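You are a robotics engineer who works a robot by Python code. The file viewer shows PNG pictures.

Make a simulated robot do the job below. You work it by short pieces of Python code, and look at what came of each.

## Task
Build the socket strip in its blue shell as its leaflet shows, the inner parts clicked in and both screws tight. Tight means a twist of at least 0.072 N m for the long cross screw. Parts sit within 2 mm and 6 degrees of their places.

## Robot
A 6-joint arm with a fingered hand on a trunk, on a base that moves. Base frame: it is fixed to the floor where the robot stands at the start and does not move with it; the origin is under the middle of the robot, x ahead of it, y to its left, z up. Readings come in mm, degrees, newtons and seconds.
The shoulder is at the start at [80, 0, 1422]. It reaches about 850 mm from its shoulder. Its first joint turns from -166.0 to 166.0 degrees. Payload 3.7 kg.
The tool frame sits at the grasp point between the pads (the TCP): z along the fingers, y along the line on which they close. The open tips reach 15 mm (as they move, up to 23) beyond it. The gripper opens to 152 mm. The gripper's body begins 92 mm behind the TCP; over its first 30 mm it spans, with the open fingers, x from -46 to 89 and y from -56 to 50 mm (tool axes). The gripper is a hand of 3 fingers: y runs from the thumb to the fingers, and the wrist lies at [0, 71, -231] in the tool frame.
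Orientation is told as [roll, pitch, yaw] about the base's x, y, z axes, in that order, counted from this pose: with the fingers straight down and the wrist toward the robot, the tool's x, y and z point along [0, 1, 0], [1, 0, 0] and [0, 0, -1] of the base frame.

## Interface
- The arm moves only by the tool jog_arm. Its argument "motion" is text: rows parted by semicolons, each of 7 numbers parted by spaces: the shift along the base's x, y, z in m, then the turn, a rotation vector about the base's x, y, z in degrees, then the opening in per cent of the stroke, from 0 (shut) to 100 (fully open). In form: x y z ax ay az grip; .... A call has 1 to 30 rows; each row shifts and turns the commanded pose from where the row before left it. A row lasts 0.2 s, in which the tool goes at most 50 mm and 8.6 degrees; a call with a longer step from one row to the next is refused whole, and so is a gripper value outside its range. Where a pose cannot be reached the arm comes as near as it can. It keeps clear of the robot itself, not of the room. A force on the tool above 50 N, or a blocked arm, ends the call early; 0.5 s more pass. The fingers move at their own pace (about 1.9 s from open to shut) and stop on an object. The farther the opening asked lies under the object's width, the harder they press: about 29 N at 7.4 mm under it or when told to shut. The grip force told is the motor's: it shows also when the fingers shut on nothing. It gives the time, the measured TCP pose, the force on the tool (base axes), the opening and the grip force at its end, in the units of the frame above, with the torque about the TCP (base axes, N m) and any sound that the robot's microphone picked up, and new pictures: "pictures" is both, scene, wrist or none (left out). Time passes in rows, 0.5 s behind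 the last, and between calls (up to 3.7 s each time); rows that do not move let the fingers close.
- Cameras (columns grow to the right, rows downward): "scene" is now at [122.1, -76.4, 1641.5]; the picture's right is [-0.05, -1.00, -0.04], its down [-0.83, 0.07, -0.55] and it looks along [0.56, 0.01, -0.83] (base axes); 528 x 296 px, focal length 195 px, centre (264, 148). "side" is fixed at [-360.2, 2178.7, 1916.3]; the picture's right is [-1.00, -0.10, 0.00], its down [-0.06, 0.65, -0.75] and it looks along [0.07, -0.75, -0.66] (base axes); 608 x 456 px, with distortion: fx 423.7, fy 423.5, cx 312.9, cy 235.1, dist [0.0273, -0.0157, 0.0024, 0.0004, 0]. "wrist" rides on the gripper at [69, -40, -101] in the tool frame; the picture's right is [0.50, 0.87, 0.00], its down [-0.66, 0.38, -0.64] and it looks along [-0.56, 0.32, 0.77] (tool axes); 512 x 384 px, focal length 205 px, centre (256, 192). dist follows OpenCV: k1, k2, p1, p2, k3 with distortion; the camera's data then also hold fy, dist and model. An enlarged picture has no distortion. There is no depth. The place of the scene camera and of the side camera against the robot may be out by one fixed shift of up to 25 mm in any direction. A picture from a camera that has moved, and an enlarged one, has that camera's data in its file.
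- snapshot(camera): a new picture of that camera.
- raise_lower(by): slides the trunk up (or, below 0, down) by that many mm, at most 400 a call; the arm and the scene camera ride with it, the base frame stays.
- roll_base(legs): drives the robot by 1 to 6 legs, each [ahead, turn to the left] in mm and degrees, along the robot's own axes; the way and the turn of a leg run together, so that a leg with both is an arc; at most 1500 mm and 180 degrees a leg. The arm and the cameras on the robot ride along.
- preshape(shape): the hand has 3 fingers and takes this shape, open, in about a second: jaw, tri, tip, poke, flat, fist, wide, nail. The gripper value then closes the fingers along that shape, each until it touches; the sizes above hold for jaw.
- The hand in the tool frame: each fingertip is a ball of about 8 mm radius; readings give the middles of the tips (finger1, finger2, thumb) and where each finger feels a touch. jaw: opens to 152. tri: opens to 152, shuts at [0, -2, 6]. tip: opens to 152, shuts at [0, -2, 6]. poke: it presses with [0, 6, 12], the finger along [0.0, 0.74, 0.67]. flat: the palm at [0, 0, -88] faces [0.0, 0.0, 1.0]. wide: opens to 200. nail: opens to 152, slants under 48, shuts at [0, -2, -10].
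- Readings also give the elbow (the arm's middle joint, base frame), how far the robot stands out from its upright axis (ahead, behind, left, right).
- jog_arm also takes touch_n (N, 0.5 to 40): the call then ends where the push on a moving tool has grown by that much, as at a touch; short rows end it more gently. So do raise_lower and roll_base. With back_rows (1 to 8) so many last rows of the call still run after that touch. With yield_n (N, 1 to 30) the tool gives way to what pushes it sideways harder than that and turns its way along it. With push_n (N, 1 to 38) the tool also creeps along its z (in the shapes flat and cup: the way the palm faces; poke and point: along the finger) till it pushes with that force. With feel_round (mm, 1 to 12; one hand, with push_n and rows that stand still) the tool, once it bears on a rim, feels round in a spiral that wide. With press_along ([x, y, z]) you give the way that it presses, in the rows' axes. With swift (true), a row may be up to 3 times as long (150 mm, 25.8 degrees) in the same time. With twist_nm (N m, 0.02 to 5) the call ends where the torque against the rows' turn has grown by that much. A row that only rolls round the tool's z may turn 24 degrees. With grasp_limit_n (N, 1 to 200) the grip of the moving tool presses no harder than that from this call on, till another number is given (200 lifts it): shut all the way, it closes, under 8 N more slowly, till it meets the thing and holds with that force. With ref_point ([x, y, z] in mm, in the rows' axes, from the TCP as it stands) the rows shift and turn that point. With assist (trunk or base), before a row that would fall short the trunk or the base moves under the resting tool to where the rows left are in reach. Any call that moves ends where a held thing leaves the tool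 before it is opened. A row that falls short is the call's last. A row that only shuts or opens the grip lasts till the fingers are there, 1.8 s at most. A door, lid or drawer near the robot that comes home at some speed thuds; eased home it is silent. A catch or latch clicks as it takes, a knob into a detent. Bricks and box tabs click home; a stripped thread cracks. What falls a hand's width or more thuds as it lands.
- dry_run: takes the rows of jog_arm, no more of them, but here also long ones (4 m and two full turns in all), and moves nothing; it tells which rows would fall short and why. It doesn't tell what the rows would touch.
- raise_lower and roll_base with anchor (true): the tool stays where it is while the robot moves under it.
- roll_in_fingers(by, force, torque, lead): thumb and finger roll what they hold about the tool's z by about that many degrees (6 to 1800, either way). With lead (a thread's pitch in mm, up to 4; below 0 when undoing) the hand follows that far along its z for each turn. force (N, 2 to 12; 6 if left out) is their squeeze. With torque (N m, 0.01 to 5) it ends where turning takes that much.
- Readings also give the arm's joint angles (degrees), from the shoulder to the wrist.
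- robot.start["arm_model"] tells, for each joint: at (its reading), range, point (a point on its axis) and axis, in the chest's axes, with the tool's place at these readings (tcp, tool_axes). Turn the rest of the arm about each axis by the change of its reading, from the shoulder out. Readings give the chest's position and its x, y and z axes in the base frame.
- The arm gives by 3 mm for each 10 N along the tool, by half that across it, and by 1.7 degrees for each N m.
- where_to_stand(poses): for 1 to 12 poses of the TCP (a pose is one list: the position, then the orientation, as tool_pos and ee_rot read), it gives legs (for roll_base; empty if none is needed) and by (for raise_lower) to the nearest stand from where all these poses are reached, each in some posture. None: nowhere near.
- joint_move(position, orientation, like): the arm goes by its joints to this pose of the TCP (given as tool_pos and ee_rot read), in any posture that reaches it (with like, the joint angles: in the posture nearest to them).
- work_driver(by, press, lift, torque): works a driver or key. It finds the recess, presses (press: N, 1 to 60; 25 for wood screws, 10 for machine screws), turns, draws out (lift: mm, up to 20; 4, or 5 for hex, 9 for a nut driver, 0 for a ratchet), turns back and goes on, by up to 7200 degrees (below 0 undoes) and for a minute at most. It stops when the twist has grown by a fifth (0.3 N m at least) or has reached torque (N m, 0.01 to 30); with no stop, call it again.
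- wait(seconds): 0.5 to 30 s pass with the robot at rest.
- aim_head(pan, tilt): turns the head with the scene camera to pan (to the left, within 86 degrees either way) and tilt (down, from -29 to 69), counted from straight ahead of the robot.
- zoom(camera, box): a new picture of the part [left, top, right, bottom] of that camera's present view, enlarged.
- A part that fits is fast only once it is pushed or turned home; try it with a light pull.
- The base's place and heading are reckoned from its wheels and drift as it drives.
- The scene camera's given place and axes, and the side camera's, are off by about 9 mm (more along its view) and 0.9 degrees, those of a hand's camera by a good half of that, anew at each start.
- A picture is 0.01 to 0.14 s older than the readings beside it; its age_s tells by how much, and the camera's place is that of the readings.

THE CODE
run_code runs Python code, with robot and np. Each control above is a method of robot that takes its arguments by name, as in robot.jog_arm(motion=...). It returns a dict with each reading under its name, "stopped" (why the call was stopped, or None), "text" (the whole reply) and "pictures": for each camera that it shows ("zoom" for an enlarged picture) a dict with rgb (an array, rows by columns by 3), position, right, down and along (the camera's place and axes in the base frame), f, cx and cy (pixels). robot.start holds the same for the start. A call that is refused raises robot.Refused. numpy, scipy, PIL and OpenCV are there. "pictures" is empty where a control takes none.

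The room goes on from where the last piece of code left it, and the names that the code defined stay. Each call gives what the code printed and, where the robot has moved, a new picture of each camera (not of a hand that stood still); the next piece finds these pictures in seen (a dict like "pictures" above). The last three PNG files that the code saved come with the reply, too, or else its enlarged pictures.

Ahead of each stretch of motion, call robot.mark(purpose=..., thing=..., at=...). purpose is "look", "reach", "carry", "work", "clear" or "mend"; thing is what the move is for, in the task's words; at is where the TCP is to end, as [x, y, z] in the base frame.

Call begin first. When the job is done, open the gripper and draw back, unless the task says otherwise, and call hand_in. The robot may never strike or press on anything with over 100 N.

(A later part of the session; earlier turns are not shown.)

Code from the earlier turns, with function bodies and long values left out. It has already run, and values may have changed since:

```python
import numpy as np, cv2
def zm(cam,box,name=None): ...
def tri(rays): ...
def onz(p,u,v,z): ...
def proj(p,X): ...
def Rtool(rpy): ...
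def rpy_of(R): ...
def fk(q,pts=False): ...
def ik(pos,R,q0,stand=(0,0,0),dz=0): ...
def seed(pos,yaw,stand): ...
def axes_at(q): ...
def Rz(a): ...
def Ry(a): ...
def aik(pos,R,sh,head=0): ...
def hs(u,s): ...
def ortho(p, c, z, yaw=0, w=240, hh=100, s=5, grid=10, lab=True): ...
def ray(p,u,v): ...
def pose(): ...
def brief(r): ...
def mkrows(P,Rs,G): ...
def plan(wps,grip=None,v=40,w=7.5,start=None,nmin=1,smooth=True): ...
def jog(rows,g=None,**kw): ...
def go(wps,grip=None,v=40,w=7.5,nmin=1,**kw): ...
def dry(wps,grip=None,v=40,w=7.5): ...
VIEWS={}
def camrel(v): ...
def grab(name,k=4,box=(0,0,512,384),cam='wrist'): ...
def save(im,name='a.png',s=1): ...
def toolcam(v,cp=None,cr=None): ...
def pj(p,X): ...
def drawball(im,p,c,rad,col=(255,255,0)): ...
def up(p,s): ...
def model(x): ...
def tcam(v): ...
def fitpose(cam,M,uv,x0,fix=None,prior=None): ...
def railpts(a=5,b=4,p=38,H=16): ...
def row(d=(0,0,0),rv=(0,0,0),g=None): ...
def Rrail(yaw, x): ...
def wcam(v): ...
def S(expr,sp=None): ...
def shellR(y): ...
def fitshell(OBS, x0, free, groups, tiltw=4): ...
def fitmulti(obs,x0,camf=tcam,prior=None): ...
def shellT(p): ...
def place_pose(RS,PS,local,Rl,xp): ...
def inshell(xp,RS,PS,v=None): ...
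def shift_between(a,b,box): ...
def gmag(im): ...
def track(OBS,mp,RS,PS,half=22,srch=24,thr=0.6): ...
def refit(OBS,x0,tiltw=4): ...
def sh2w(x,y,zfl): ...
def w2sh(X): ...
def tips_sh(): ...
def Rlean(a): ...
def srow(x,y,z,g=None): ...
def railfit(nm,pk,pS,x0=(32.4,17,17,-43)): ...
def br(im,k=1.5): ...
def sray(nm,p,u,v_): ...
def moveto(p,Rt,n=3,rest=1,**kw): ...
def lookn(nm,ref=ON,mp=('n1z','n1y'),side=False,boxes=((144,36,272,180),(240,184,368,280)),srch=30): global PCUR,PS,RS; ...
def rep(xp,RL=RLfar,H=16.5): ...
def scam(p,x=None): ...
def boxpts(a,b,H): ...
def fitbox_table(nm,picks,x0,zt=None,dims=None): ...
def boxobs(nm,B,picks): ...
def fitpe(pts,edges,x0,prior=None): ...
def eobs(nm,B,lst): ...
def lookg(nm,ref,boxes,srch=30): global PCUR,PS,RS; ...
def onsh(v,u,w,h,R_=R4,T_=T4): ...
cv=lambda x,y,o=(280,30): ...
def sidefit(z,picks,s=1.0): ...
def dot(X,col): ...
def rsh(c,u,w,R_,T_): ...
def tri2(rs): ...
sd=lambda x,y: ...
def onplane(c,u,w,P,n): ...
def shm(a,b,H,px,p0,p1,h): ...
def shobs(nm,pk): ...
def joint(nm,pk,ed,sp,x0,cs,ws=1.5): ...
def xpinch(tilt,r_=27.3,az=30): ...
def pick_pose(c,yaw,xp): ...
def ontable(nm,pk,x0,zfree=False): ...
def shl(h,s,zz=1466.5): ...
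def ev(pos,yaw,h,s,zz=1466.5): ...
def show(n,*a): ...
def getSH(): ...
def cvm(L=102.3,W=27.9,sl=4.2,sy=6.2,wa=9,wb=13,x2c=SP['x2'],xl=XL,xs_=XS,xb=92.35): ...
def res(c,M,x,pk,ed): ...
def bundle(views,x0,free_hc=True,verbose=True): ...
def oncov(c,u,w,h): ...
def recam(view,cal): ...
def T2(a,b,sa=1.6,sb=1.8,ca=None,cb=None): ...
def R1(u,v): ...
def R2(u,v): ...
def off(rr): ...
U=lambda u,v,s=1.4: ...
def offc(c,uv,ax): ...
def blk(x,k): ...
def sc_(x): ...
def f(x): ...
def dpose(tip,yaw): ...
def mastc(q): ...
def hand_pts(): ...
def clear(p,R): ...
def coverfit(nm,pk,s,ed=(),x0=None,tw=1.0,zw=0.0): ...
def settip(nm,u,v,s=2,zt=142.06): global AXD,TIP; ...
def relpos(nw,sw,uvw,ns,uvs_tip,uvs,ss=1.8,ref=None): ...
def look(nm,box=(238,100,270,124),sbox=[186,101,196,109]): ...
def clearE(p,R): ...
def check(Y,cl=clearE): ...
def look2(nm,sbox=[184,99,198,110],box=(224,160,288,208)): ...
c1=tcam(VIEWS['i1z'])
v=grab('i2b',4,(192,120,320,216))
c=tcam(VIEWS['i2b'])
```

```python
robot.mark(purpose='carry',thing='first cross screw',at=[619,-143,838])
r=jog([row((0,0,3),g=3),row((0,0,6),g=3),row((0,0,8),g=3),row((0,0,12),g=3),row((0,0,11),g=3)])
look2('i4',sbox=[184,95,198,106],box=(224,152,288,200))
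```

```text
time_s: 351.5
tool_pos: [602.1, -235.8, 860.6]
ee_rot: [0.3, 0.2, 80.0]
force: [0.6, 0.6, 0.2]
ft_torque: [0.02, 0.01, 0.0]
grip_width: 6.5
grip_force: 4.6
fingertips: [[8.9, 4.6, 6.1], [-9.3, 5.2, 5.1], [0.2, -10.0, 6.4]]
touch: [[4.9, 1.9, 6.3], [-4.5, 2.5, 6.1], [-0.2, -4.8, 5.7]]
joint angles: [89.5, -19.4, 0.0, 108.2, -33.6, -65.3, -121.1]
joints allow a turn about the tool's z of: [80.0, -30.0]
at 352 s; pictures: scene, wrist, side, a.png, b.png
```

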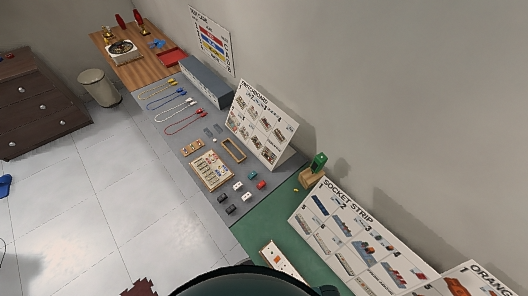

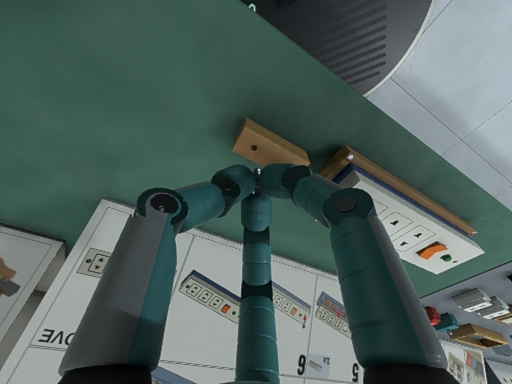

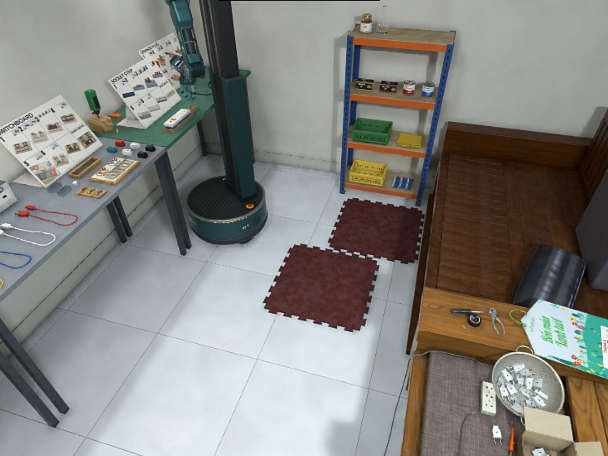

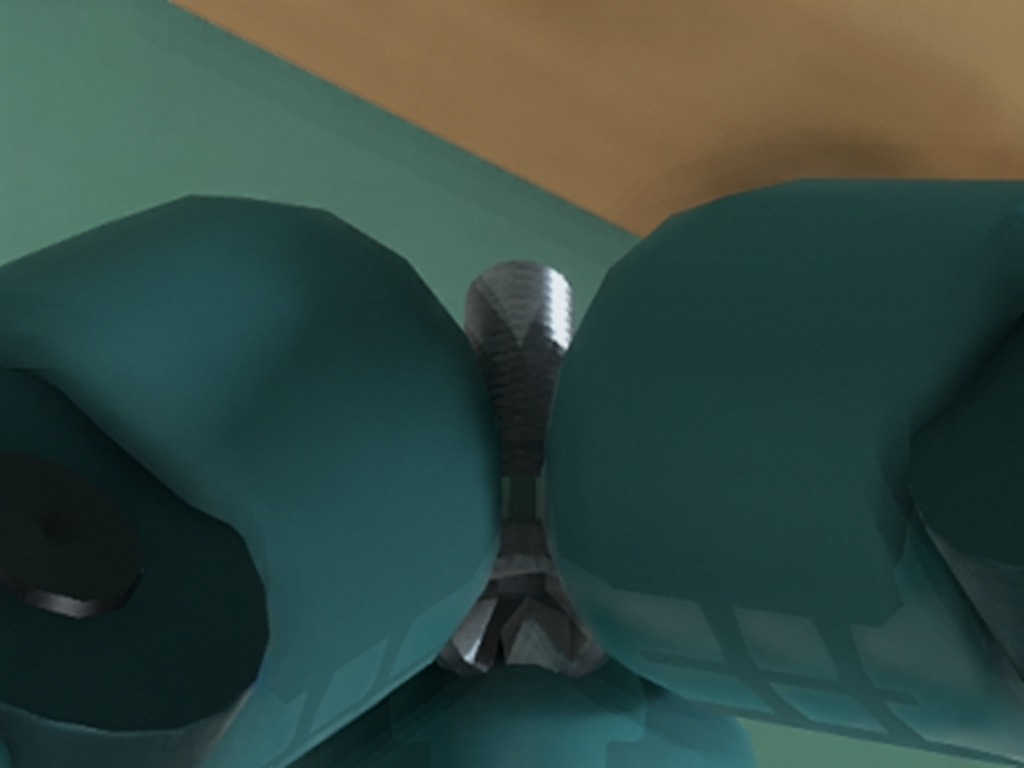

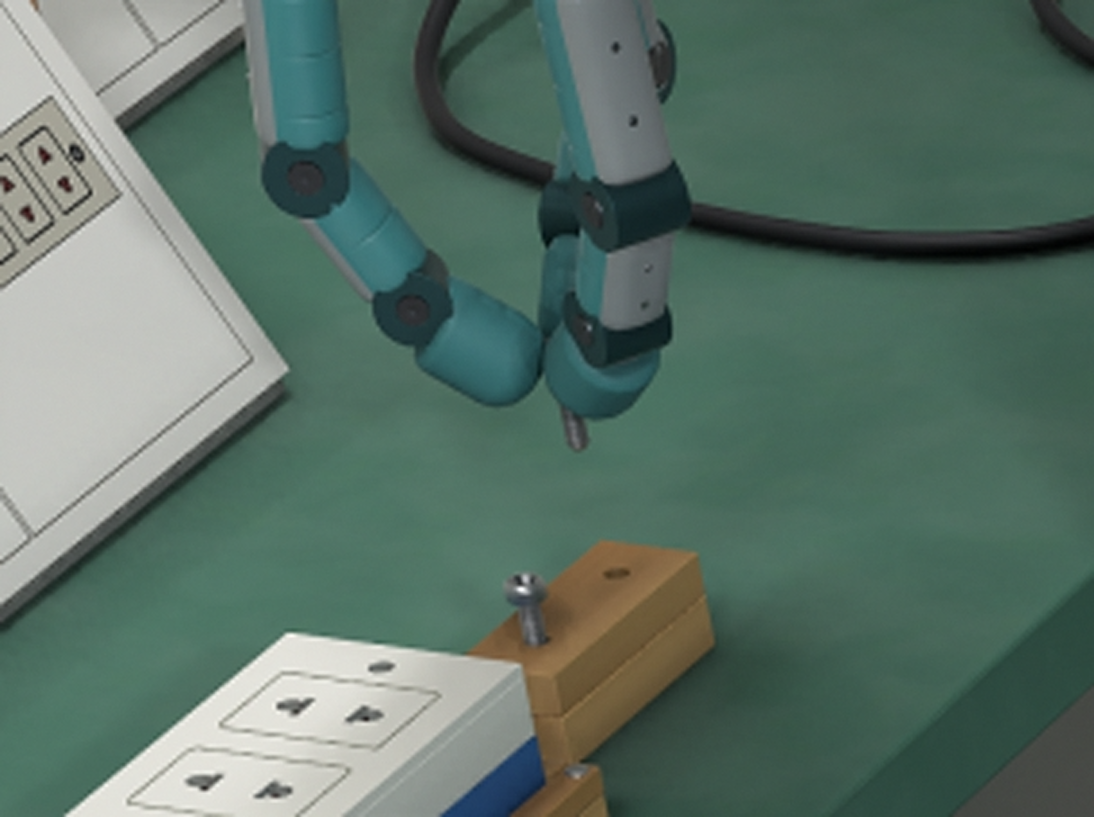

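```python
v=grab('i4b',8,(224,112,288,160)); save(v['rgb'],'a.png',2)
tp,tR=pose()
g_=cv2.cvtColor(v['rgb'],cv2.COLOR_RGB2GRAY)[250:320,205:275].astype(float)
m=g_<np.percentile(g_,12)+4;yy,xx=np.nonzero(m);print(xx.mean()+205,yy.mean()+250)
```

```text
236.3215739484396 273.01763907734056
at 352 s; pictures: a.png
```

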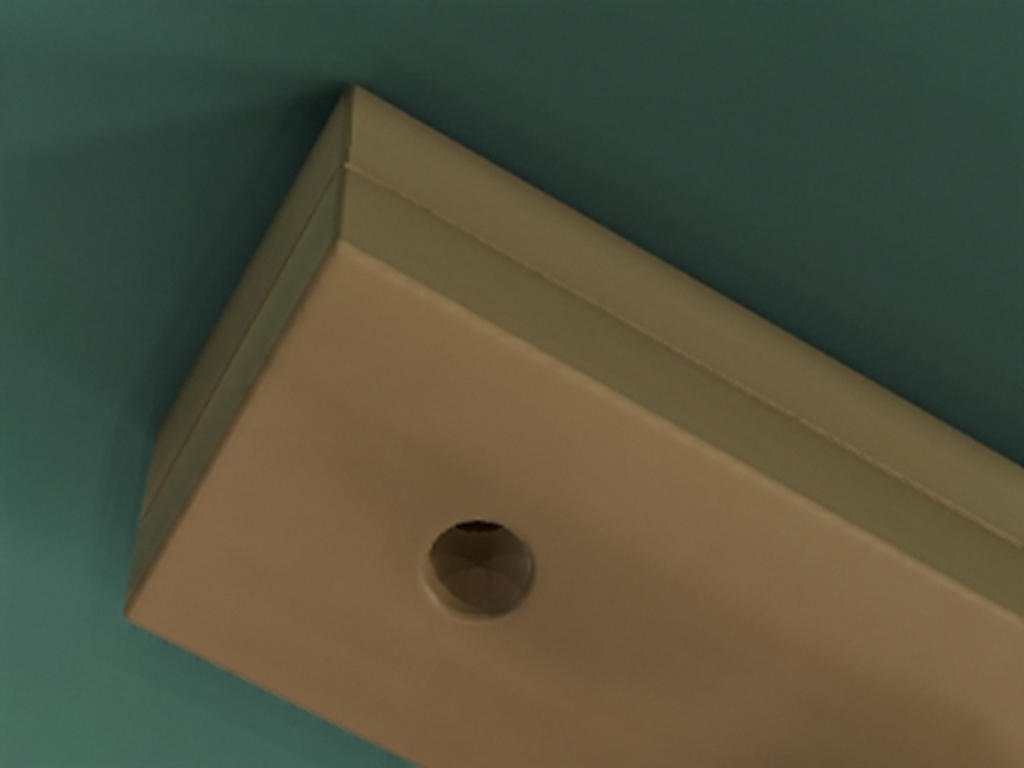

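```python
c=wcam(VIEWS['i4b'])
for z in (801,802,803):
    print(z,np.linalg.norm(onz(c,*U(339,239,2),z)-onz(c,*U(124,616,2),z)).round(2),onz(c,*U(480,568,2),z).round(1))
Hb=onz(c,*U(480,568,2),801.5)
X,d,cS=relpos('i4',2,(518,305),'i4s',(617,573),(578,443),ref=Hb)
tp,tR=pose();PT=tR.T@(X-tp);print('point in tool',PT.round(2))
c=tcam(VIEWS['i4'])
for z in (2,3,4,5,6): print(z,onz(c,*U(523,632,2),z).round(2))
for z in (26,27,28,29): print(z,onz(c,*U(518,305,2),z).round(2),np.linalg.norm(onz(c,*U(465,305,2),z)-onz(c,*U(572,305,2),z)).round(2))
hR=Hb+Rz(-10.3-90)@np.array([92.35-188.3,0.8,0])+[0,0,19.7];print(hR.round(1))
print(onz(cS,*U(381,666,1.8),hR[2]).round(1))
```

```text
801 24.01 [ 601.8 -237.7  801. ]
802 23.86 [ 601.3 -237.8  802. ]
803 23.71 [ 600.8 -238.   803. ]
target [ 603.5 -234.9  832.6] [0.1, 0.1] minus tip [ 1.91  2.81 31.07]
point in tool [-1.35  1.19 28.02]
2 [0.53 0.25 2.  ]
3 [-0.19  0.68  3.  ]
4 [-0.92  1.1   4.  ]
5 [-1.64  1.52  5.  ]
6 [-2.37  1.95  6.  ]
26 [-0.29  0.54 26.  ] 4.83
27 [-0.88  0.88 27.  ] 4.87
28 [-1.47  1.23 28.  ] 4.91
29 [-2.06  1.57 29.  ] 4.95
[ 619.5 -143.5  821.2]
[ 619.5 -143.9  821.2]
at 352 s; pictures: none, as the robot has not moved
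```

```python
R=Rtool([0,0,80]);p=hR+[0,0,4.3]-R@PT
rows,Y,g=plan([((tp+p)/2+[0,0,4],80),(p,80)],3,v=22)
t=robot.dry_run(motion='; '.join(rows))['text'];print(len(rows),t,p.round(1))
if 'every row is in reach' in t:
    r=jog(rows)
    look2('j1',sbox=[180,100,194,111],box=(224,146,288,194))
```

```text
6 every row is in reach
fingertips at the last pose, as now bent (base frame): [[609.0, -137.0, 848.0], [627.0, -140.0, 849.0], [616.0, -153.0, 848.0]] [ 618.  -144.4  853.5]
time_s: 353.1
tool_pos: [618.5, -144.5, 855.3]
ee_rot: [0.0, -0.1, 79.9]
force: [-0.1, -0.5, 0.0]
ft_torque: [-0.02, -0.01, -0.03]
grip_width: 6.5
grip_force: 5.0
fingertips: [[8.9, 4.6, 6.1], [-9.3, 5.2, 5.1], [0.2, -10.0, 6.4]]
touch: [[3.1, 1.5, 6.1], [-3.9, 3.7, 6.7], [0.1, -4.0, 6.2]]
joint angles: [59.6, -25.7, 0.0, 110.8, -40.0, -80.5, -93.8]
joints allow a turn about the tool's z of: [60.0, -50.0]
at 353 s; pictures: scene, wrist, side, a.png, b.png
```

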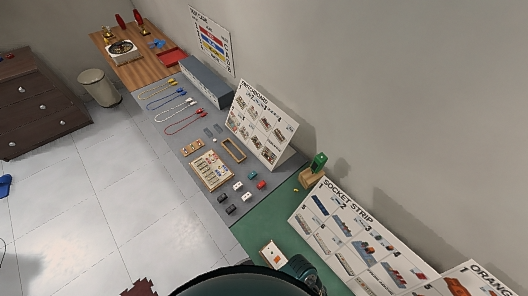

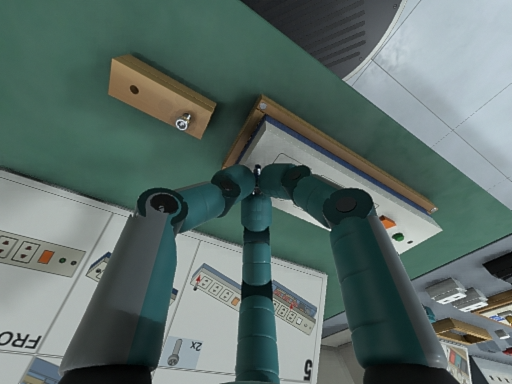

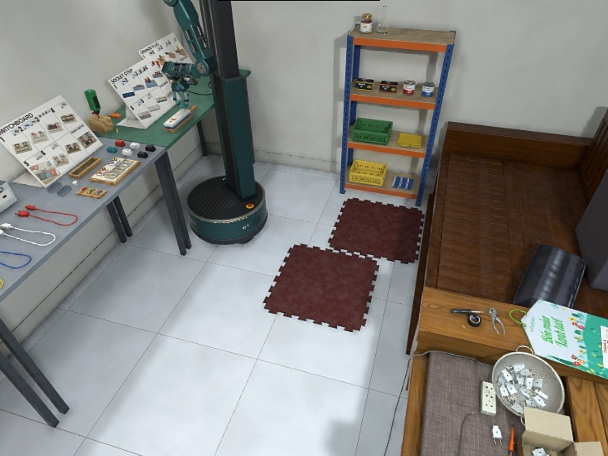

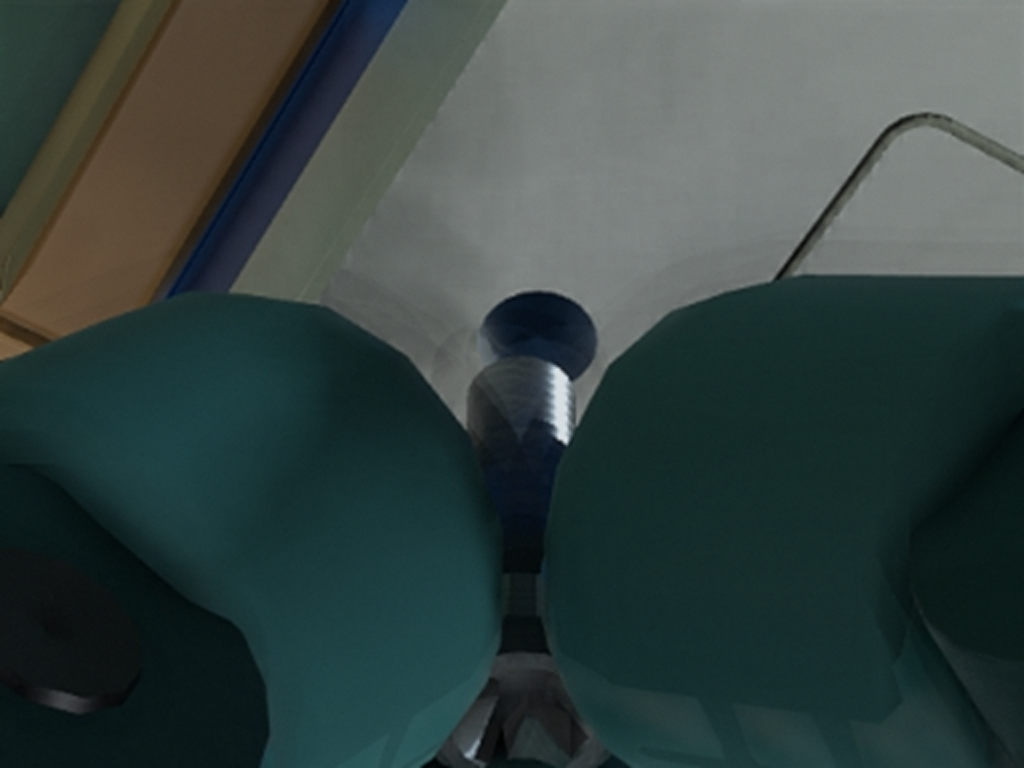

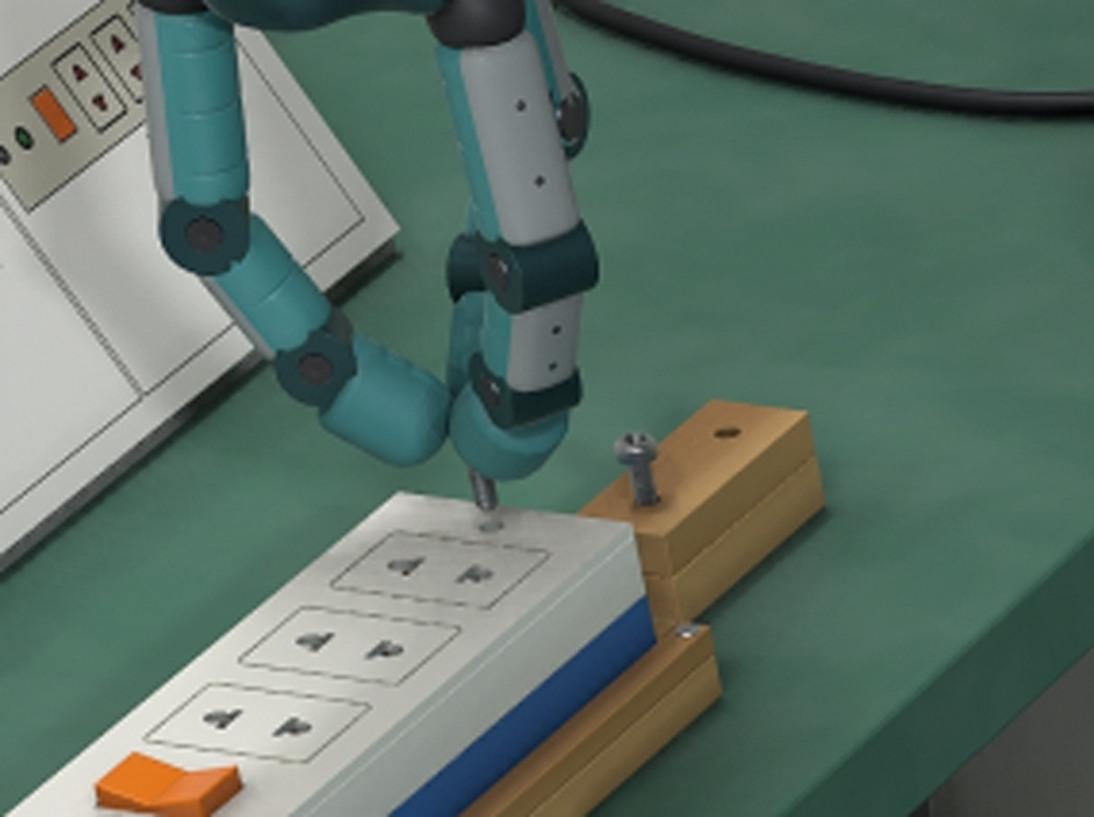

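```python
def offset(nm,pw,hw,ps,hs,zt=28.0):
    v=VIEWS[nm];P_=v['tp']+v['tR']@onz(tcam(v),*U(*pw,2),zt)
    X,d,_=relpos(nm,2,hw,nm+'s',ps,hs,ref=P_)
    for h in (-d[2]-0.7,-d[2],-d[2]+0.7): print('  gap',round(h,1),(onz(wcam(v),*U(*hw,2),P_[2]-h)-P_).round(2))
    return d
d=offset('j1',(521,401),(539,341),(486,505),(491,525))
save(VIEWS['j1s']['rgb'][250:310,245:300],'c.png',12)
```

```text
target [ 619.5 -142.7  823.1] [0.1, 0.1] minus tip [-0.58  0.68 -4.25]
  gap 3.6 [-1.17  0.48 -3.55]
  gap 4.3 [-0.74  0.64 -4.25]
  gap 5.0 [-0.31  0.81 -4.95]
at 353 s; pictures: c.png
```

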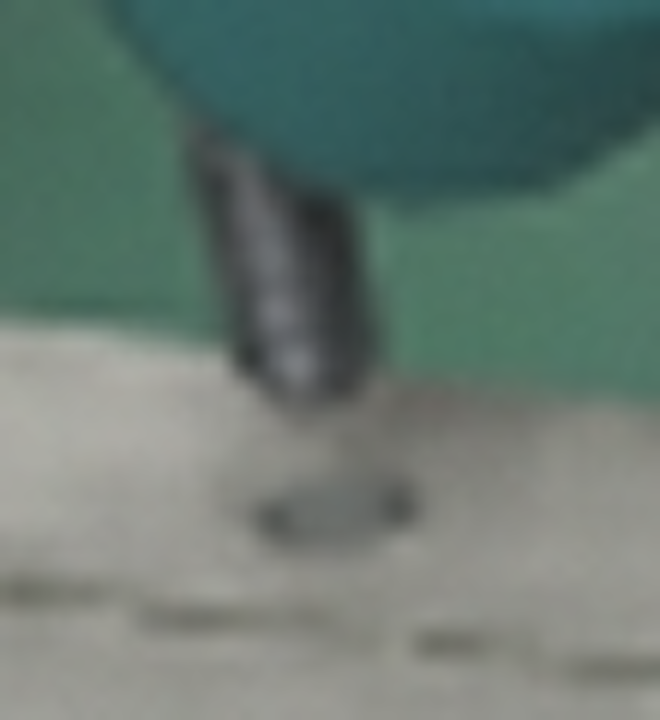

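```python
r=jog([row((-0.5,0.7,-1.6),g=3),row((0,0,-1.5),g=3)])
look2('j2',sbox=[180,100,194,111],box=(224,146,288,194))
save(VIEWS['j2s']['rgb'][250:310,245:300],'c.png',12)
```

```text
time_s: 353.8
tool_pos: [617.5, -143.0, 851.1]
ee_rot: [-0.1, -0.3, 79.9]
force: [0.4, 0.6, -0.9]
ft_torque: [0.0, 0.0, -0.01]
grip_width: 5.7
grip_force: 4.6
fingertips: [[8.9, 4.6, 6.1], [-10.1, 6.6, 6.2], [0.2, -10.0, 6.4]]
touch: [[2.4, 3.1, 5.7], [-3.7, 2.7, 5.6], [-0.9, -3.8, 6.2]]
joint angles: [59.6, -25.7, 0.0, 110.2, -39.9, -80.0, -93.4]
joints allow a turn about the tool's z of: [60.0, -50.0]
at 354 s; pictures: scene, wrist, side, a.png, b.png, c.png
```

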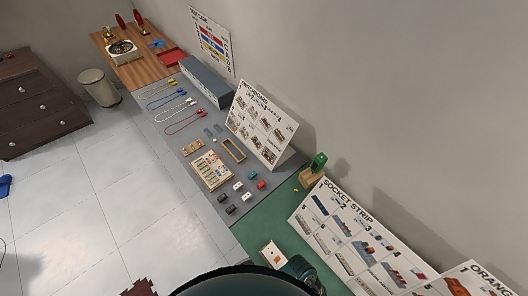

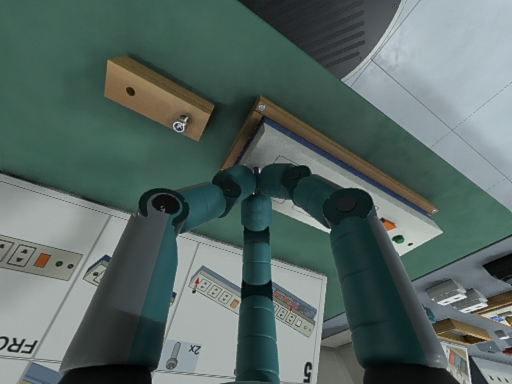

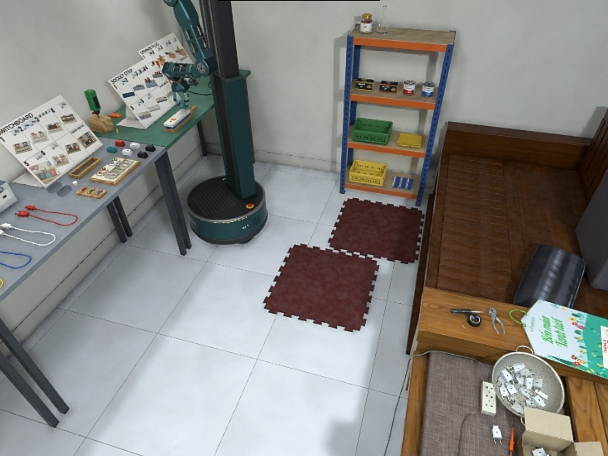

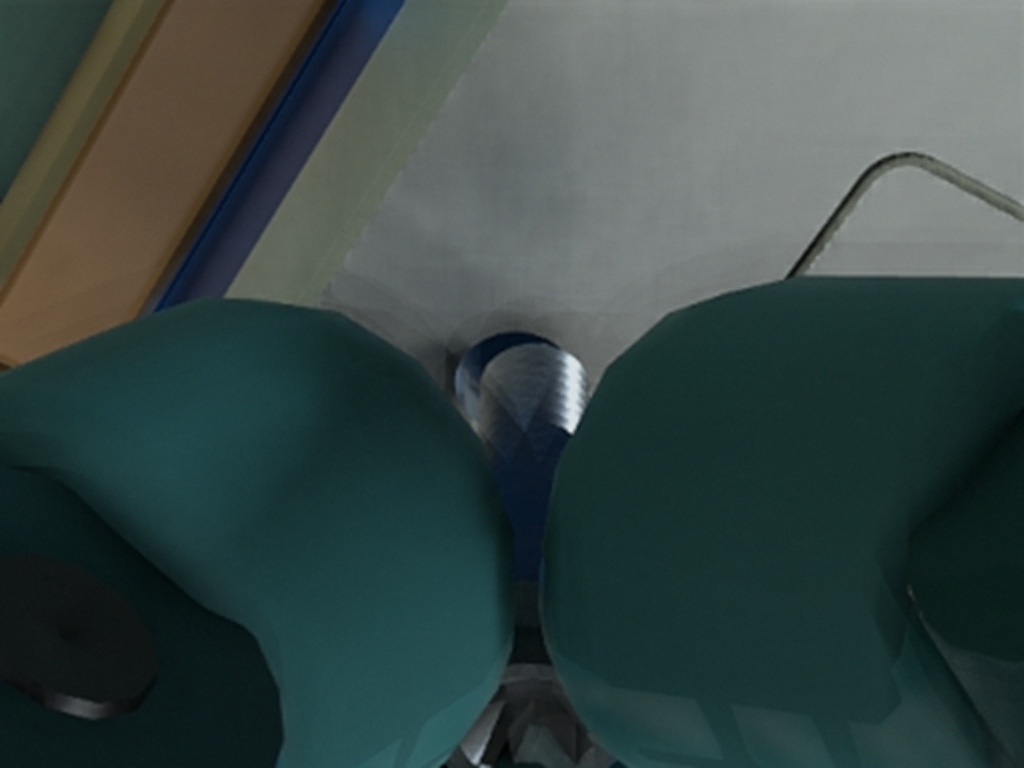

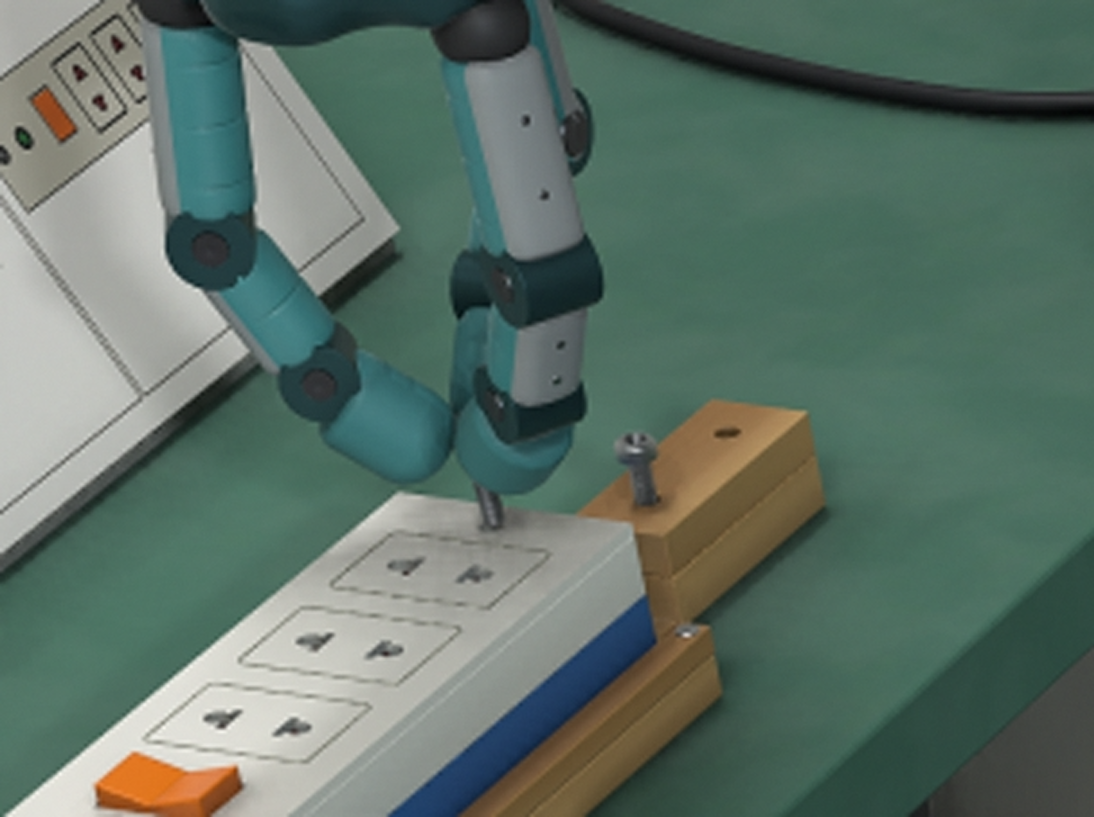

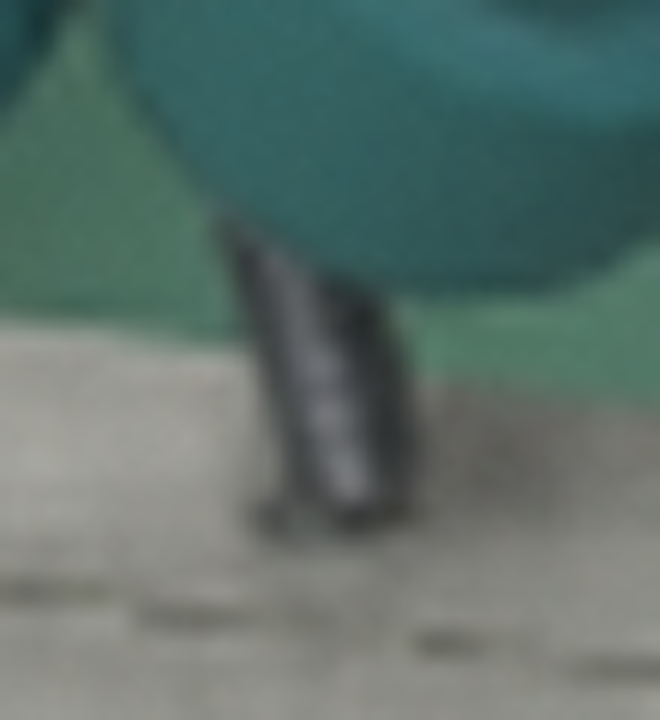

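```python
look2('j3',sbox=[180,100,194,111],box=(224,146,288,194))
save(VIEWS['j3s']['rgb'][250:310,245:300],'c.png',12)
```

```text
at 354 s; pictures: a.png, b.png, c.png
```

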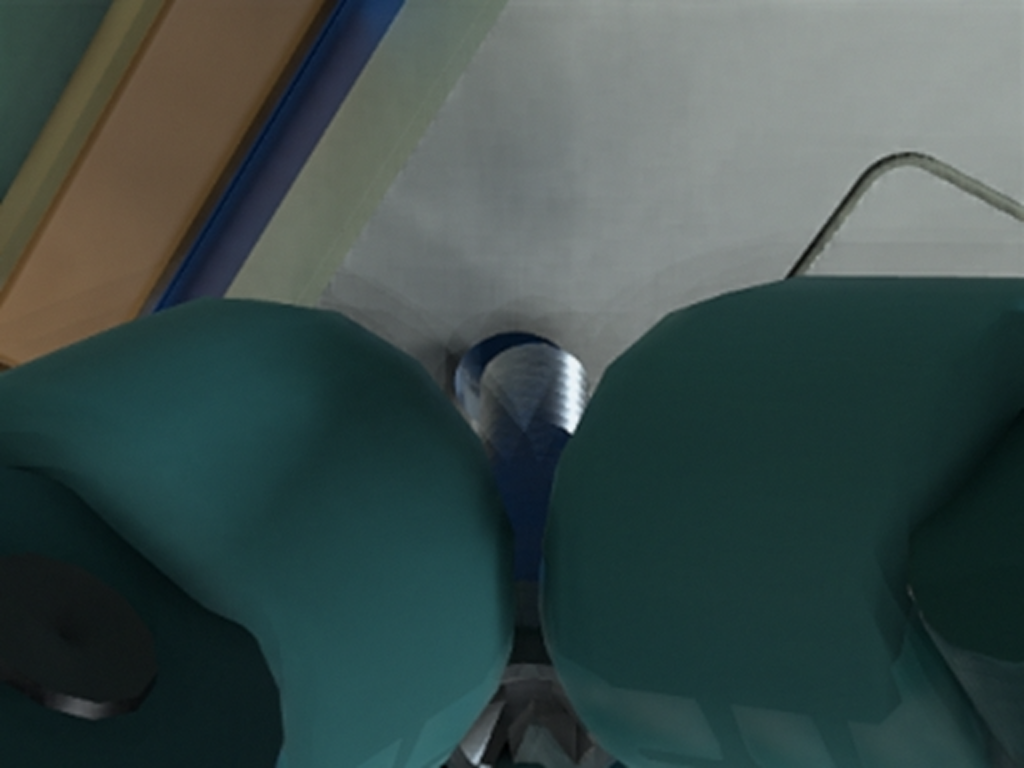

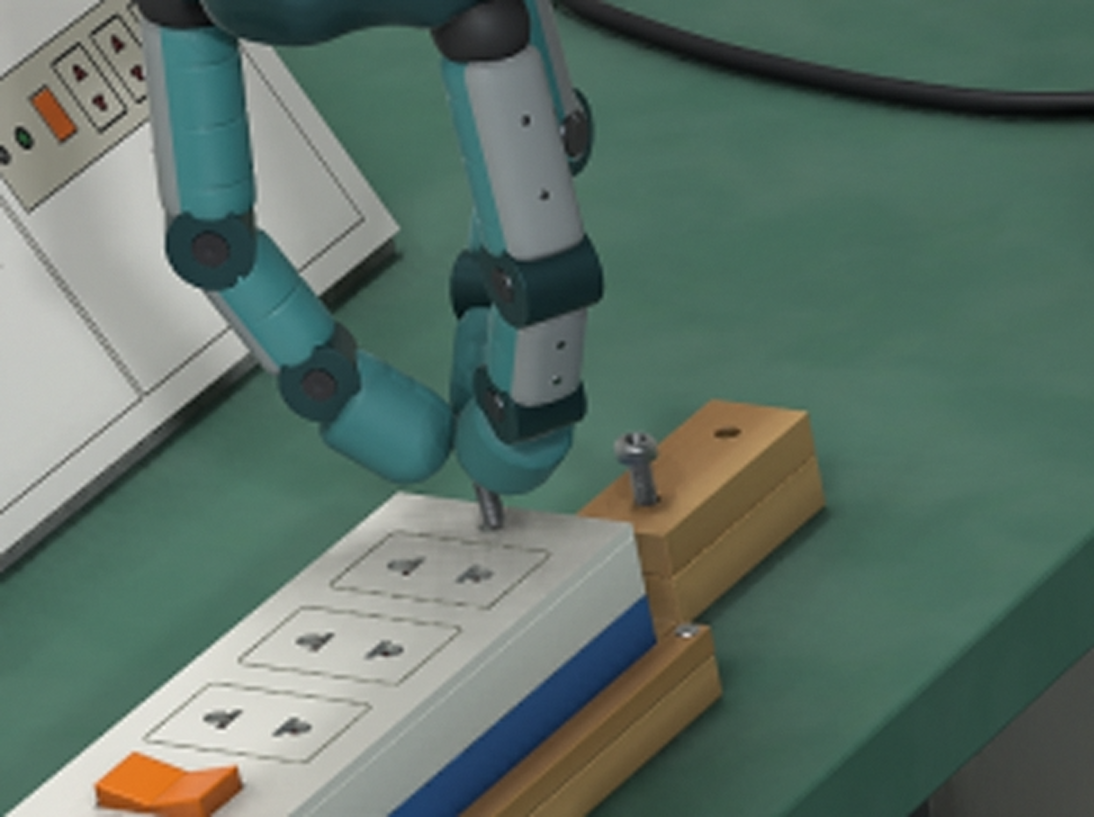

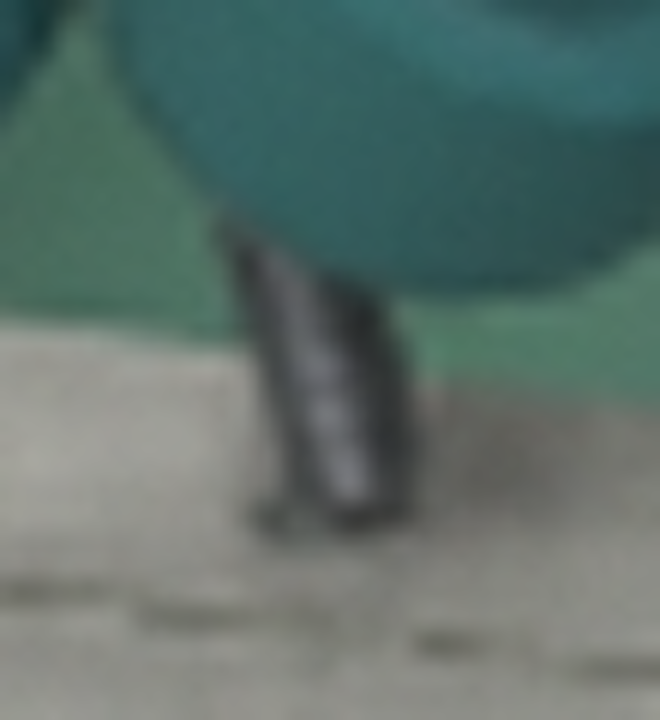

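```python
r=jog([row((0.6,-0.5,0),g=3),row((0,0,-0.5),g=3),row((0,0,-1),g=3),row((0,0,-1),g=3),row((0,0,-1),g=3)],touch_n=1.8)
look2('j4',sbox=[180,100,194,111],box=(224,146,288,194))
save(VIEWS['j4s']['rgb'][250:310,245:300],'c.png',12)
```

```text
time_s: 355.4
tool_pos: [618.2, -144.1, 849.1]
ee_rot: [-0.1, -0.3, 79.9]
force: [-0.8, -0.1, 1.6]
ft_torque: [0.0, 0.0, 0.02]
grip_width: 5.6
grip_force: 5.0
fingertips: [[9.1, 4.1, 5.5], [-10.1, 6.6, 6.2], [0.2, -10.0, 6.4]]
touch: [[2.8, 2.7, 6.3], [-5.9, 2.9, 5.5], [0.5, -3.5, 6.7]]
joint angles: [59.7, -25.6, 0.0, 109.7, -39.9, -79.7, -93.3]
joints allow a turn about the tool's z of: [60.0, -50.0]
stopped in row 5: the force on the tool changed by as much as was asked; the commanded pose now lies on the row's line, as far along as the tool got
at 355 s; pictures: scene, wrist, side, a.png, b.png, c.png
```

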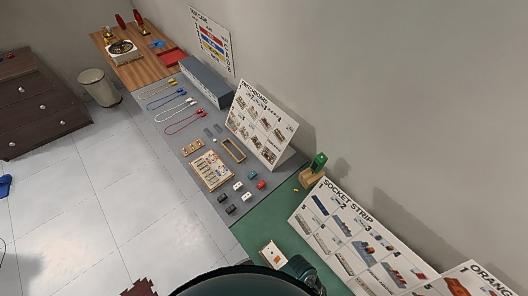

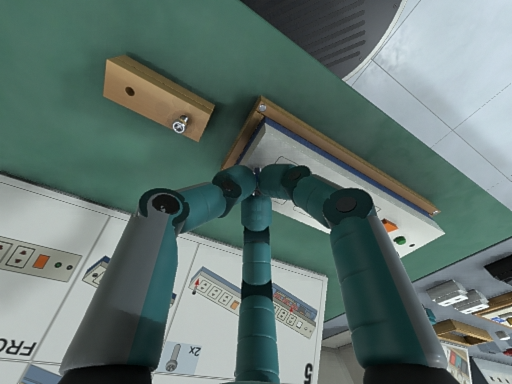

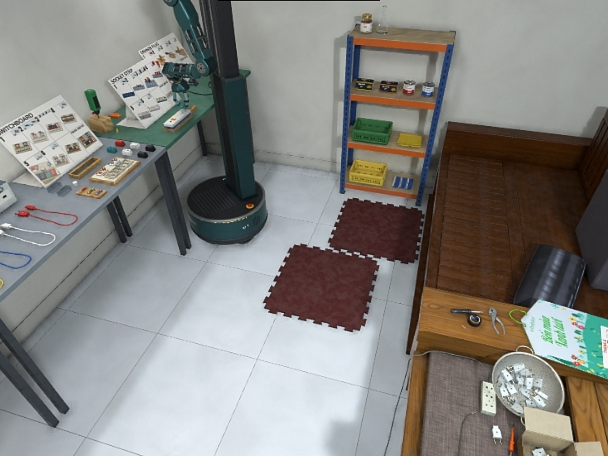

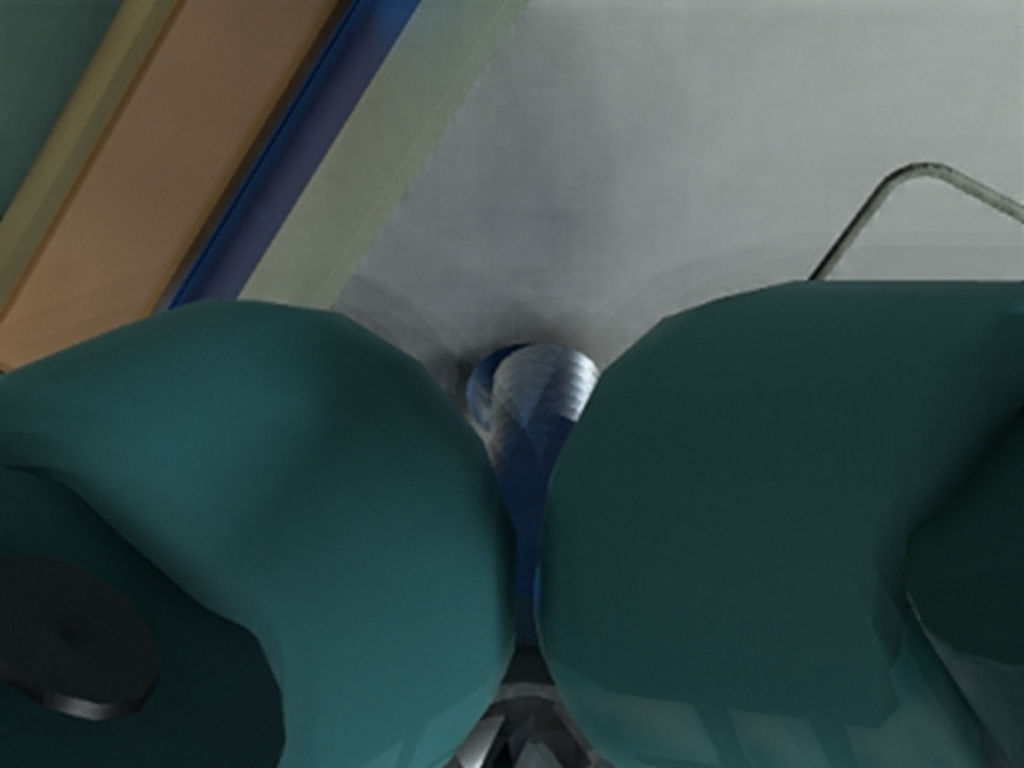

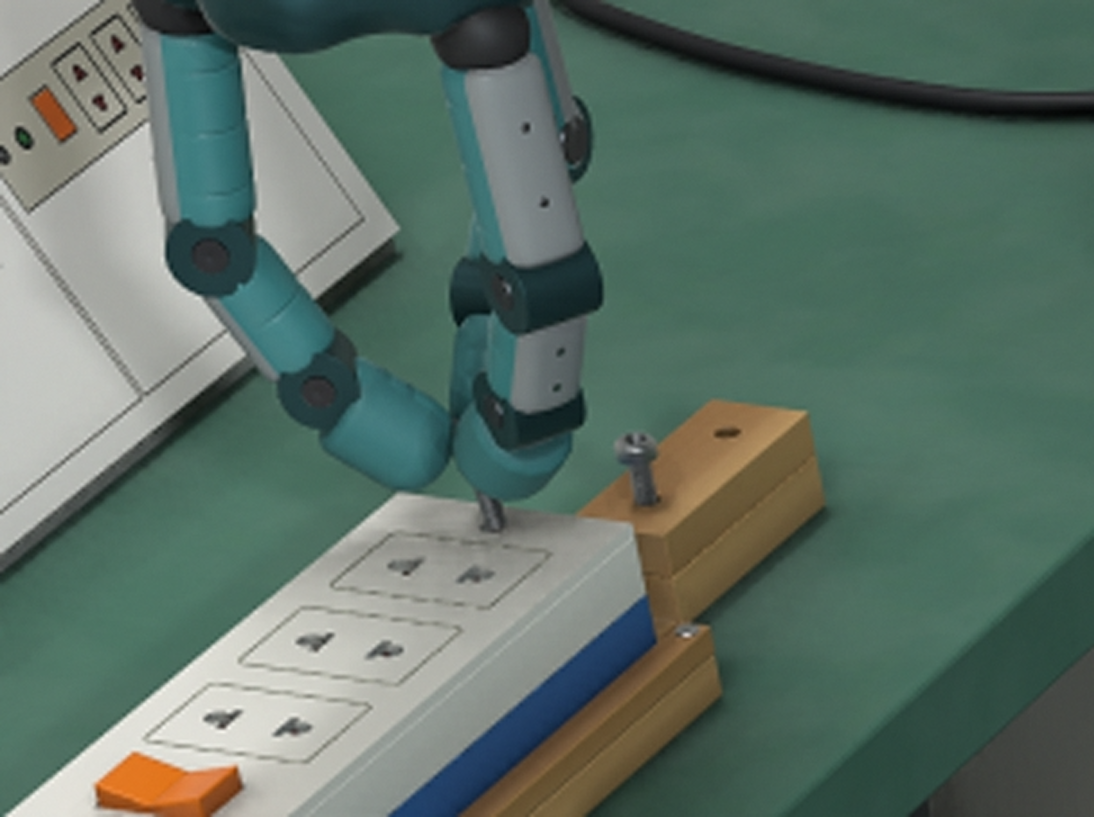

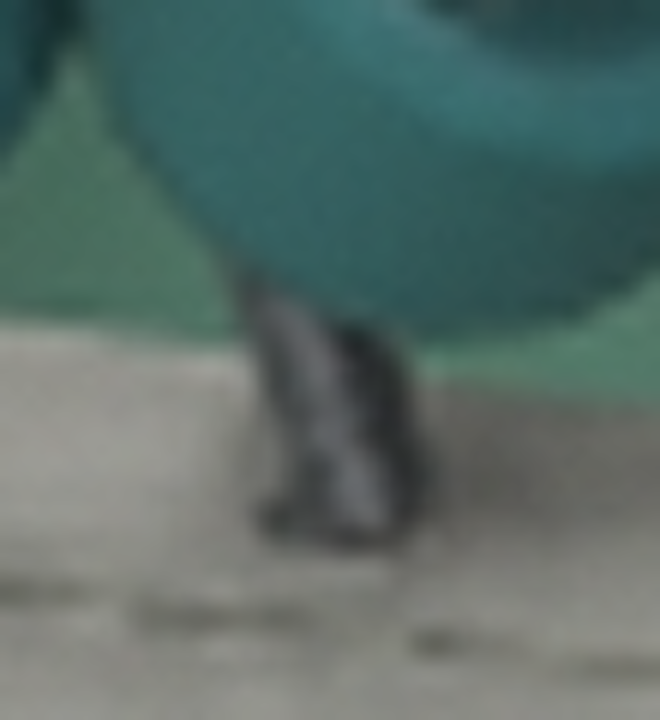

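```python
r=jog([row((0,0,2.6),g=3),row((0.6,-0.6,0.4),g=3)])
look2('j5',sbox=[180,100,194,111],box=(224,146,288,194))
save(VIEWS['j5s']['rgb'][250:310,245:300],'c.png',12)
```

```text
time_s: 356.3
tool_pos: [618.5, -145.6, 854.2]
ee_rot: [-0.1, -0.3, 79.9]
force: [-0.5, -0.6, -0.3]
ft_torque: [-0.01, -0.02, 0.01]
grip_width: 6.6
grip_force: 5.0
fingertips: [[9.2, 4.5, 6.1], [-10.1, 6.6, 6.2], [-0.3, -10.9, 4.9]]
touch: [[3.7, 3.5, 5.4], [-4.5, 3.4, 5.8], [-0.4, -2.6, 6.3]]
joint angles: [59.9, -25.6, 0.0, 110.5, -39.8, -80.1, -94.0]
joints allow a turn about the tool's z of: [60.0, -50.0]
at 356 s; pictures: scene, wrist, side, a.png, b.png, c.png
```

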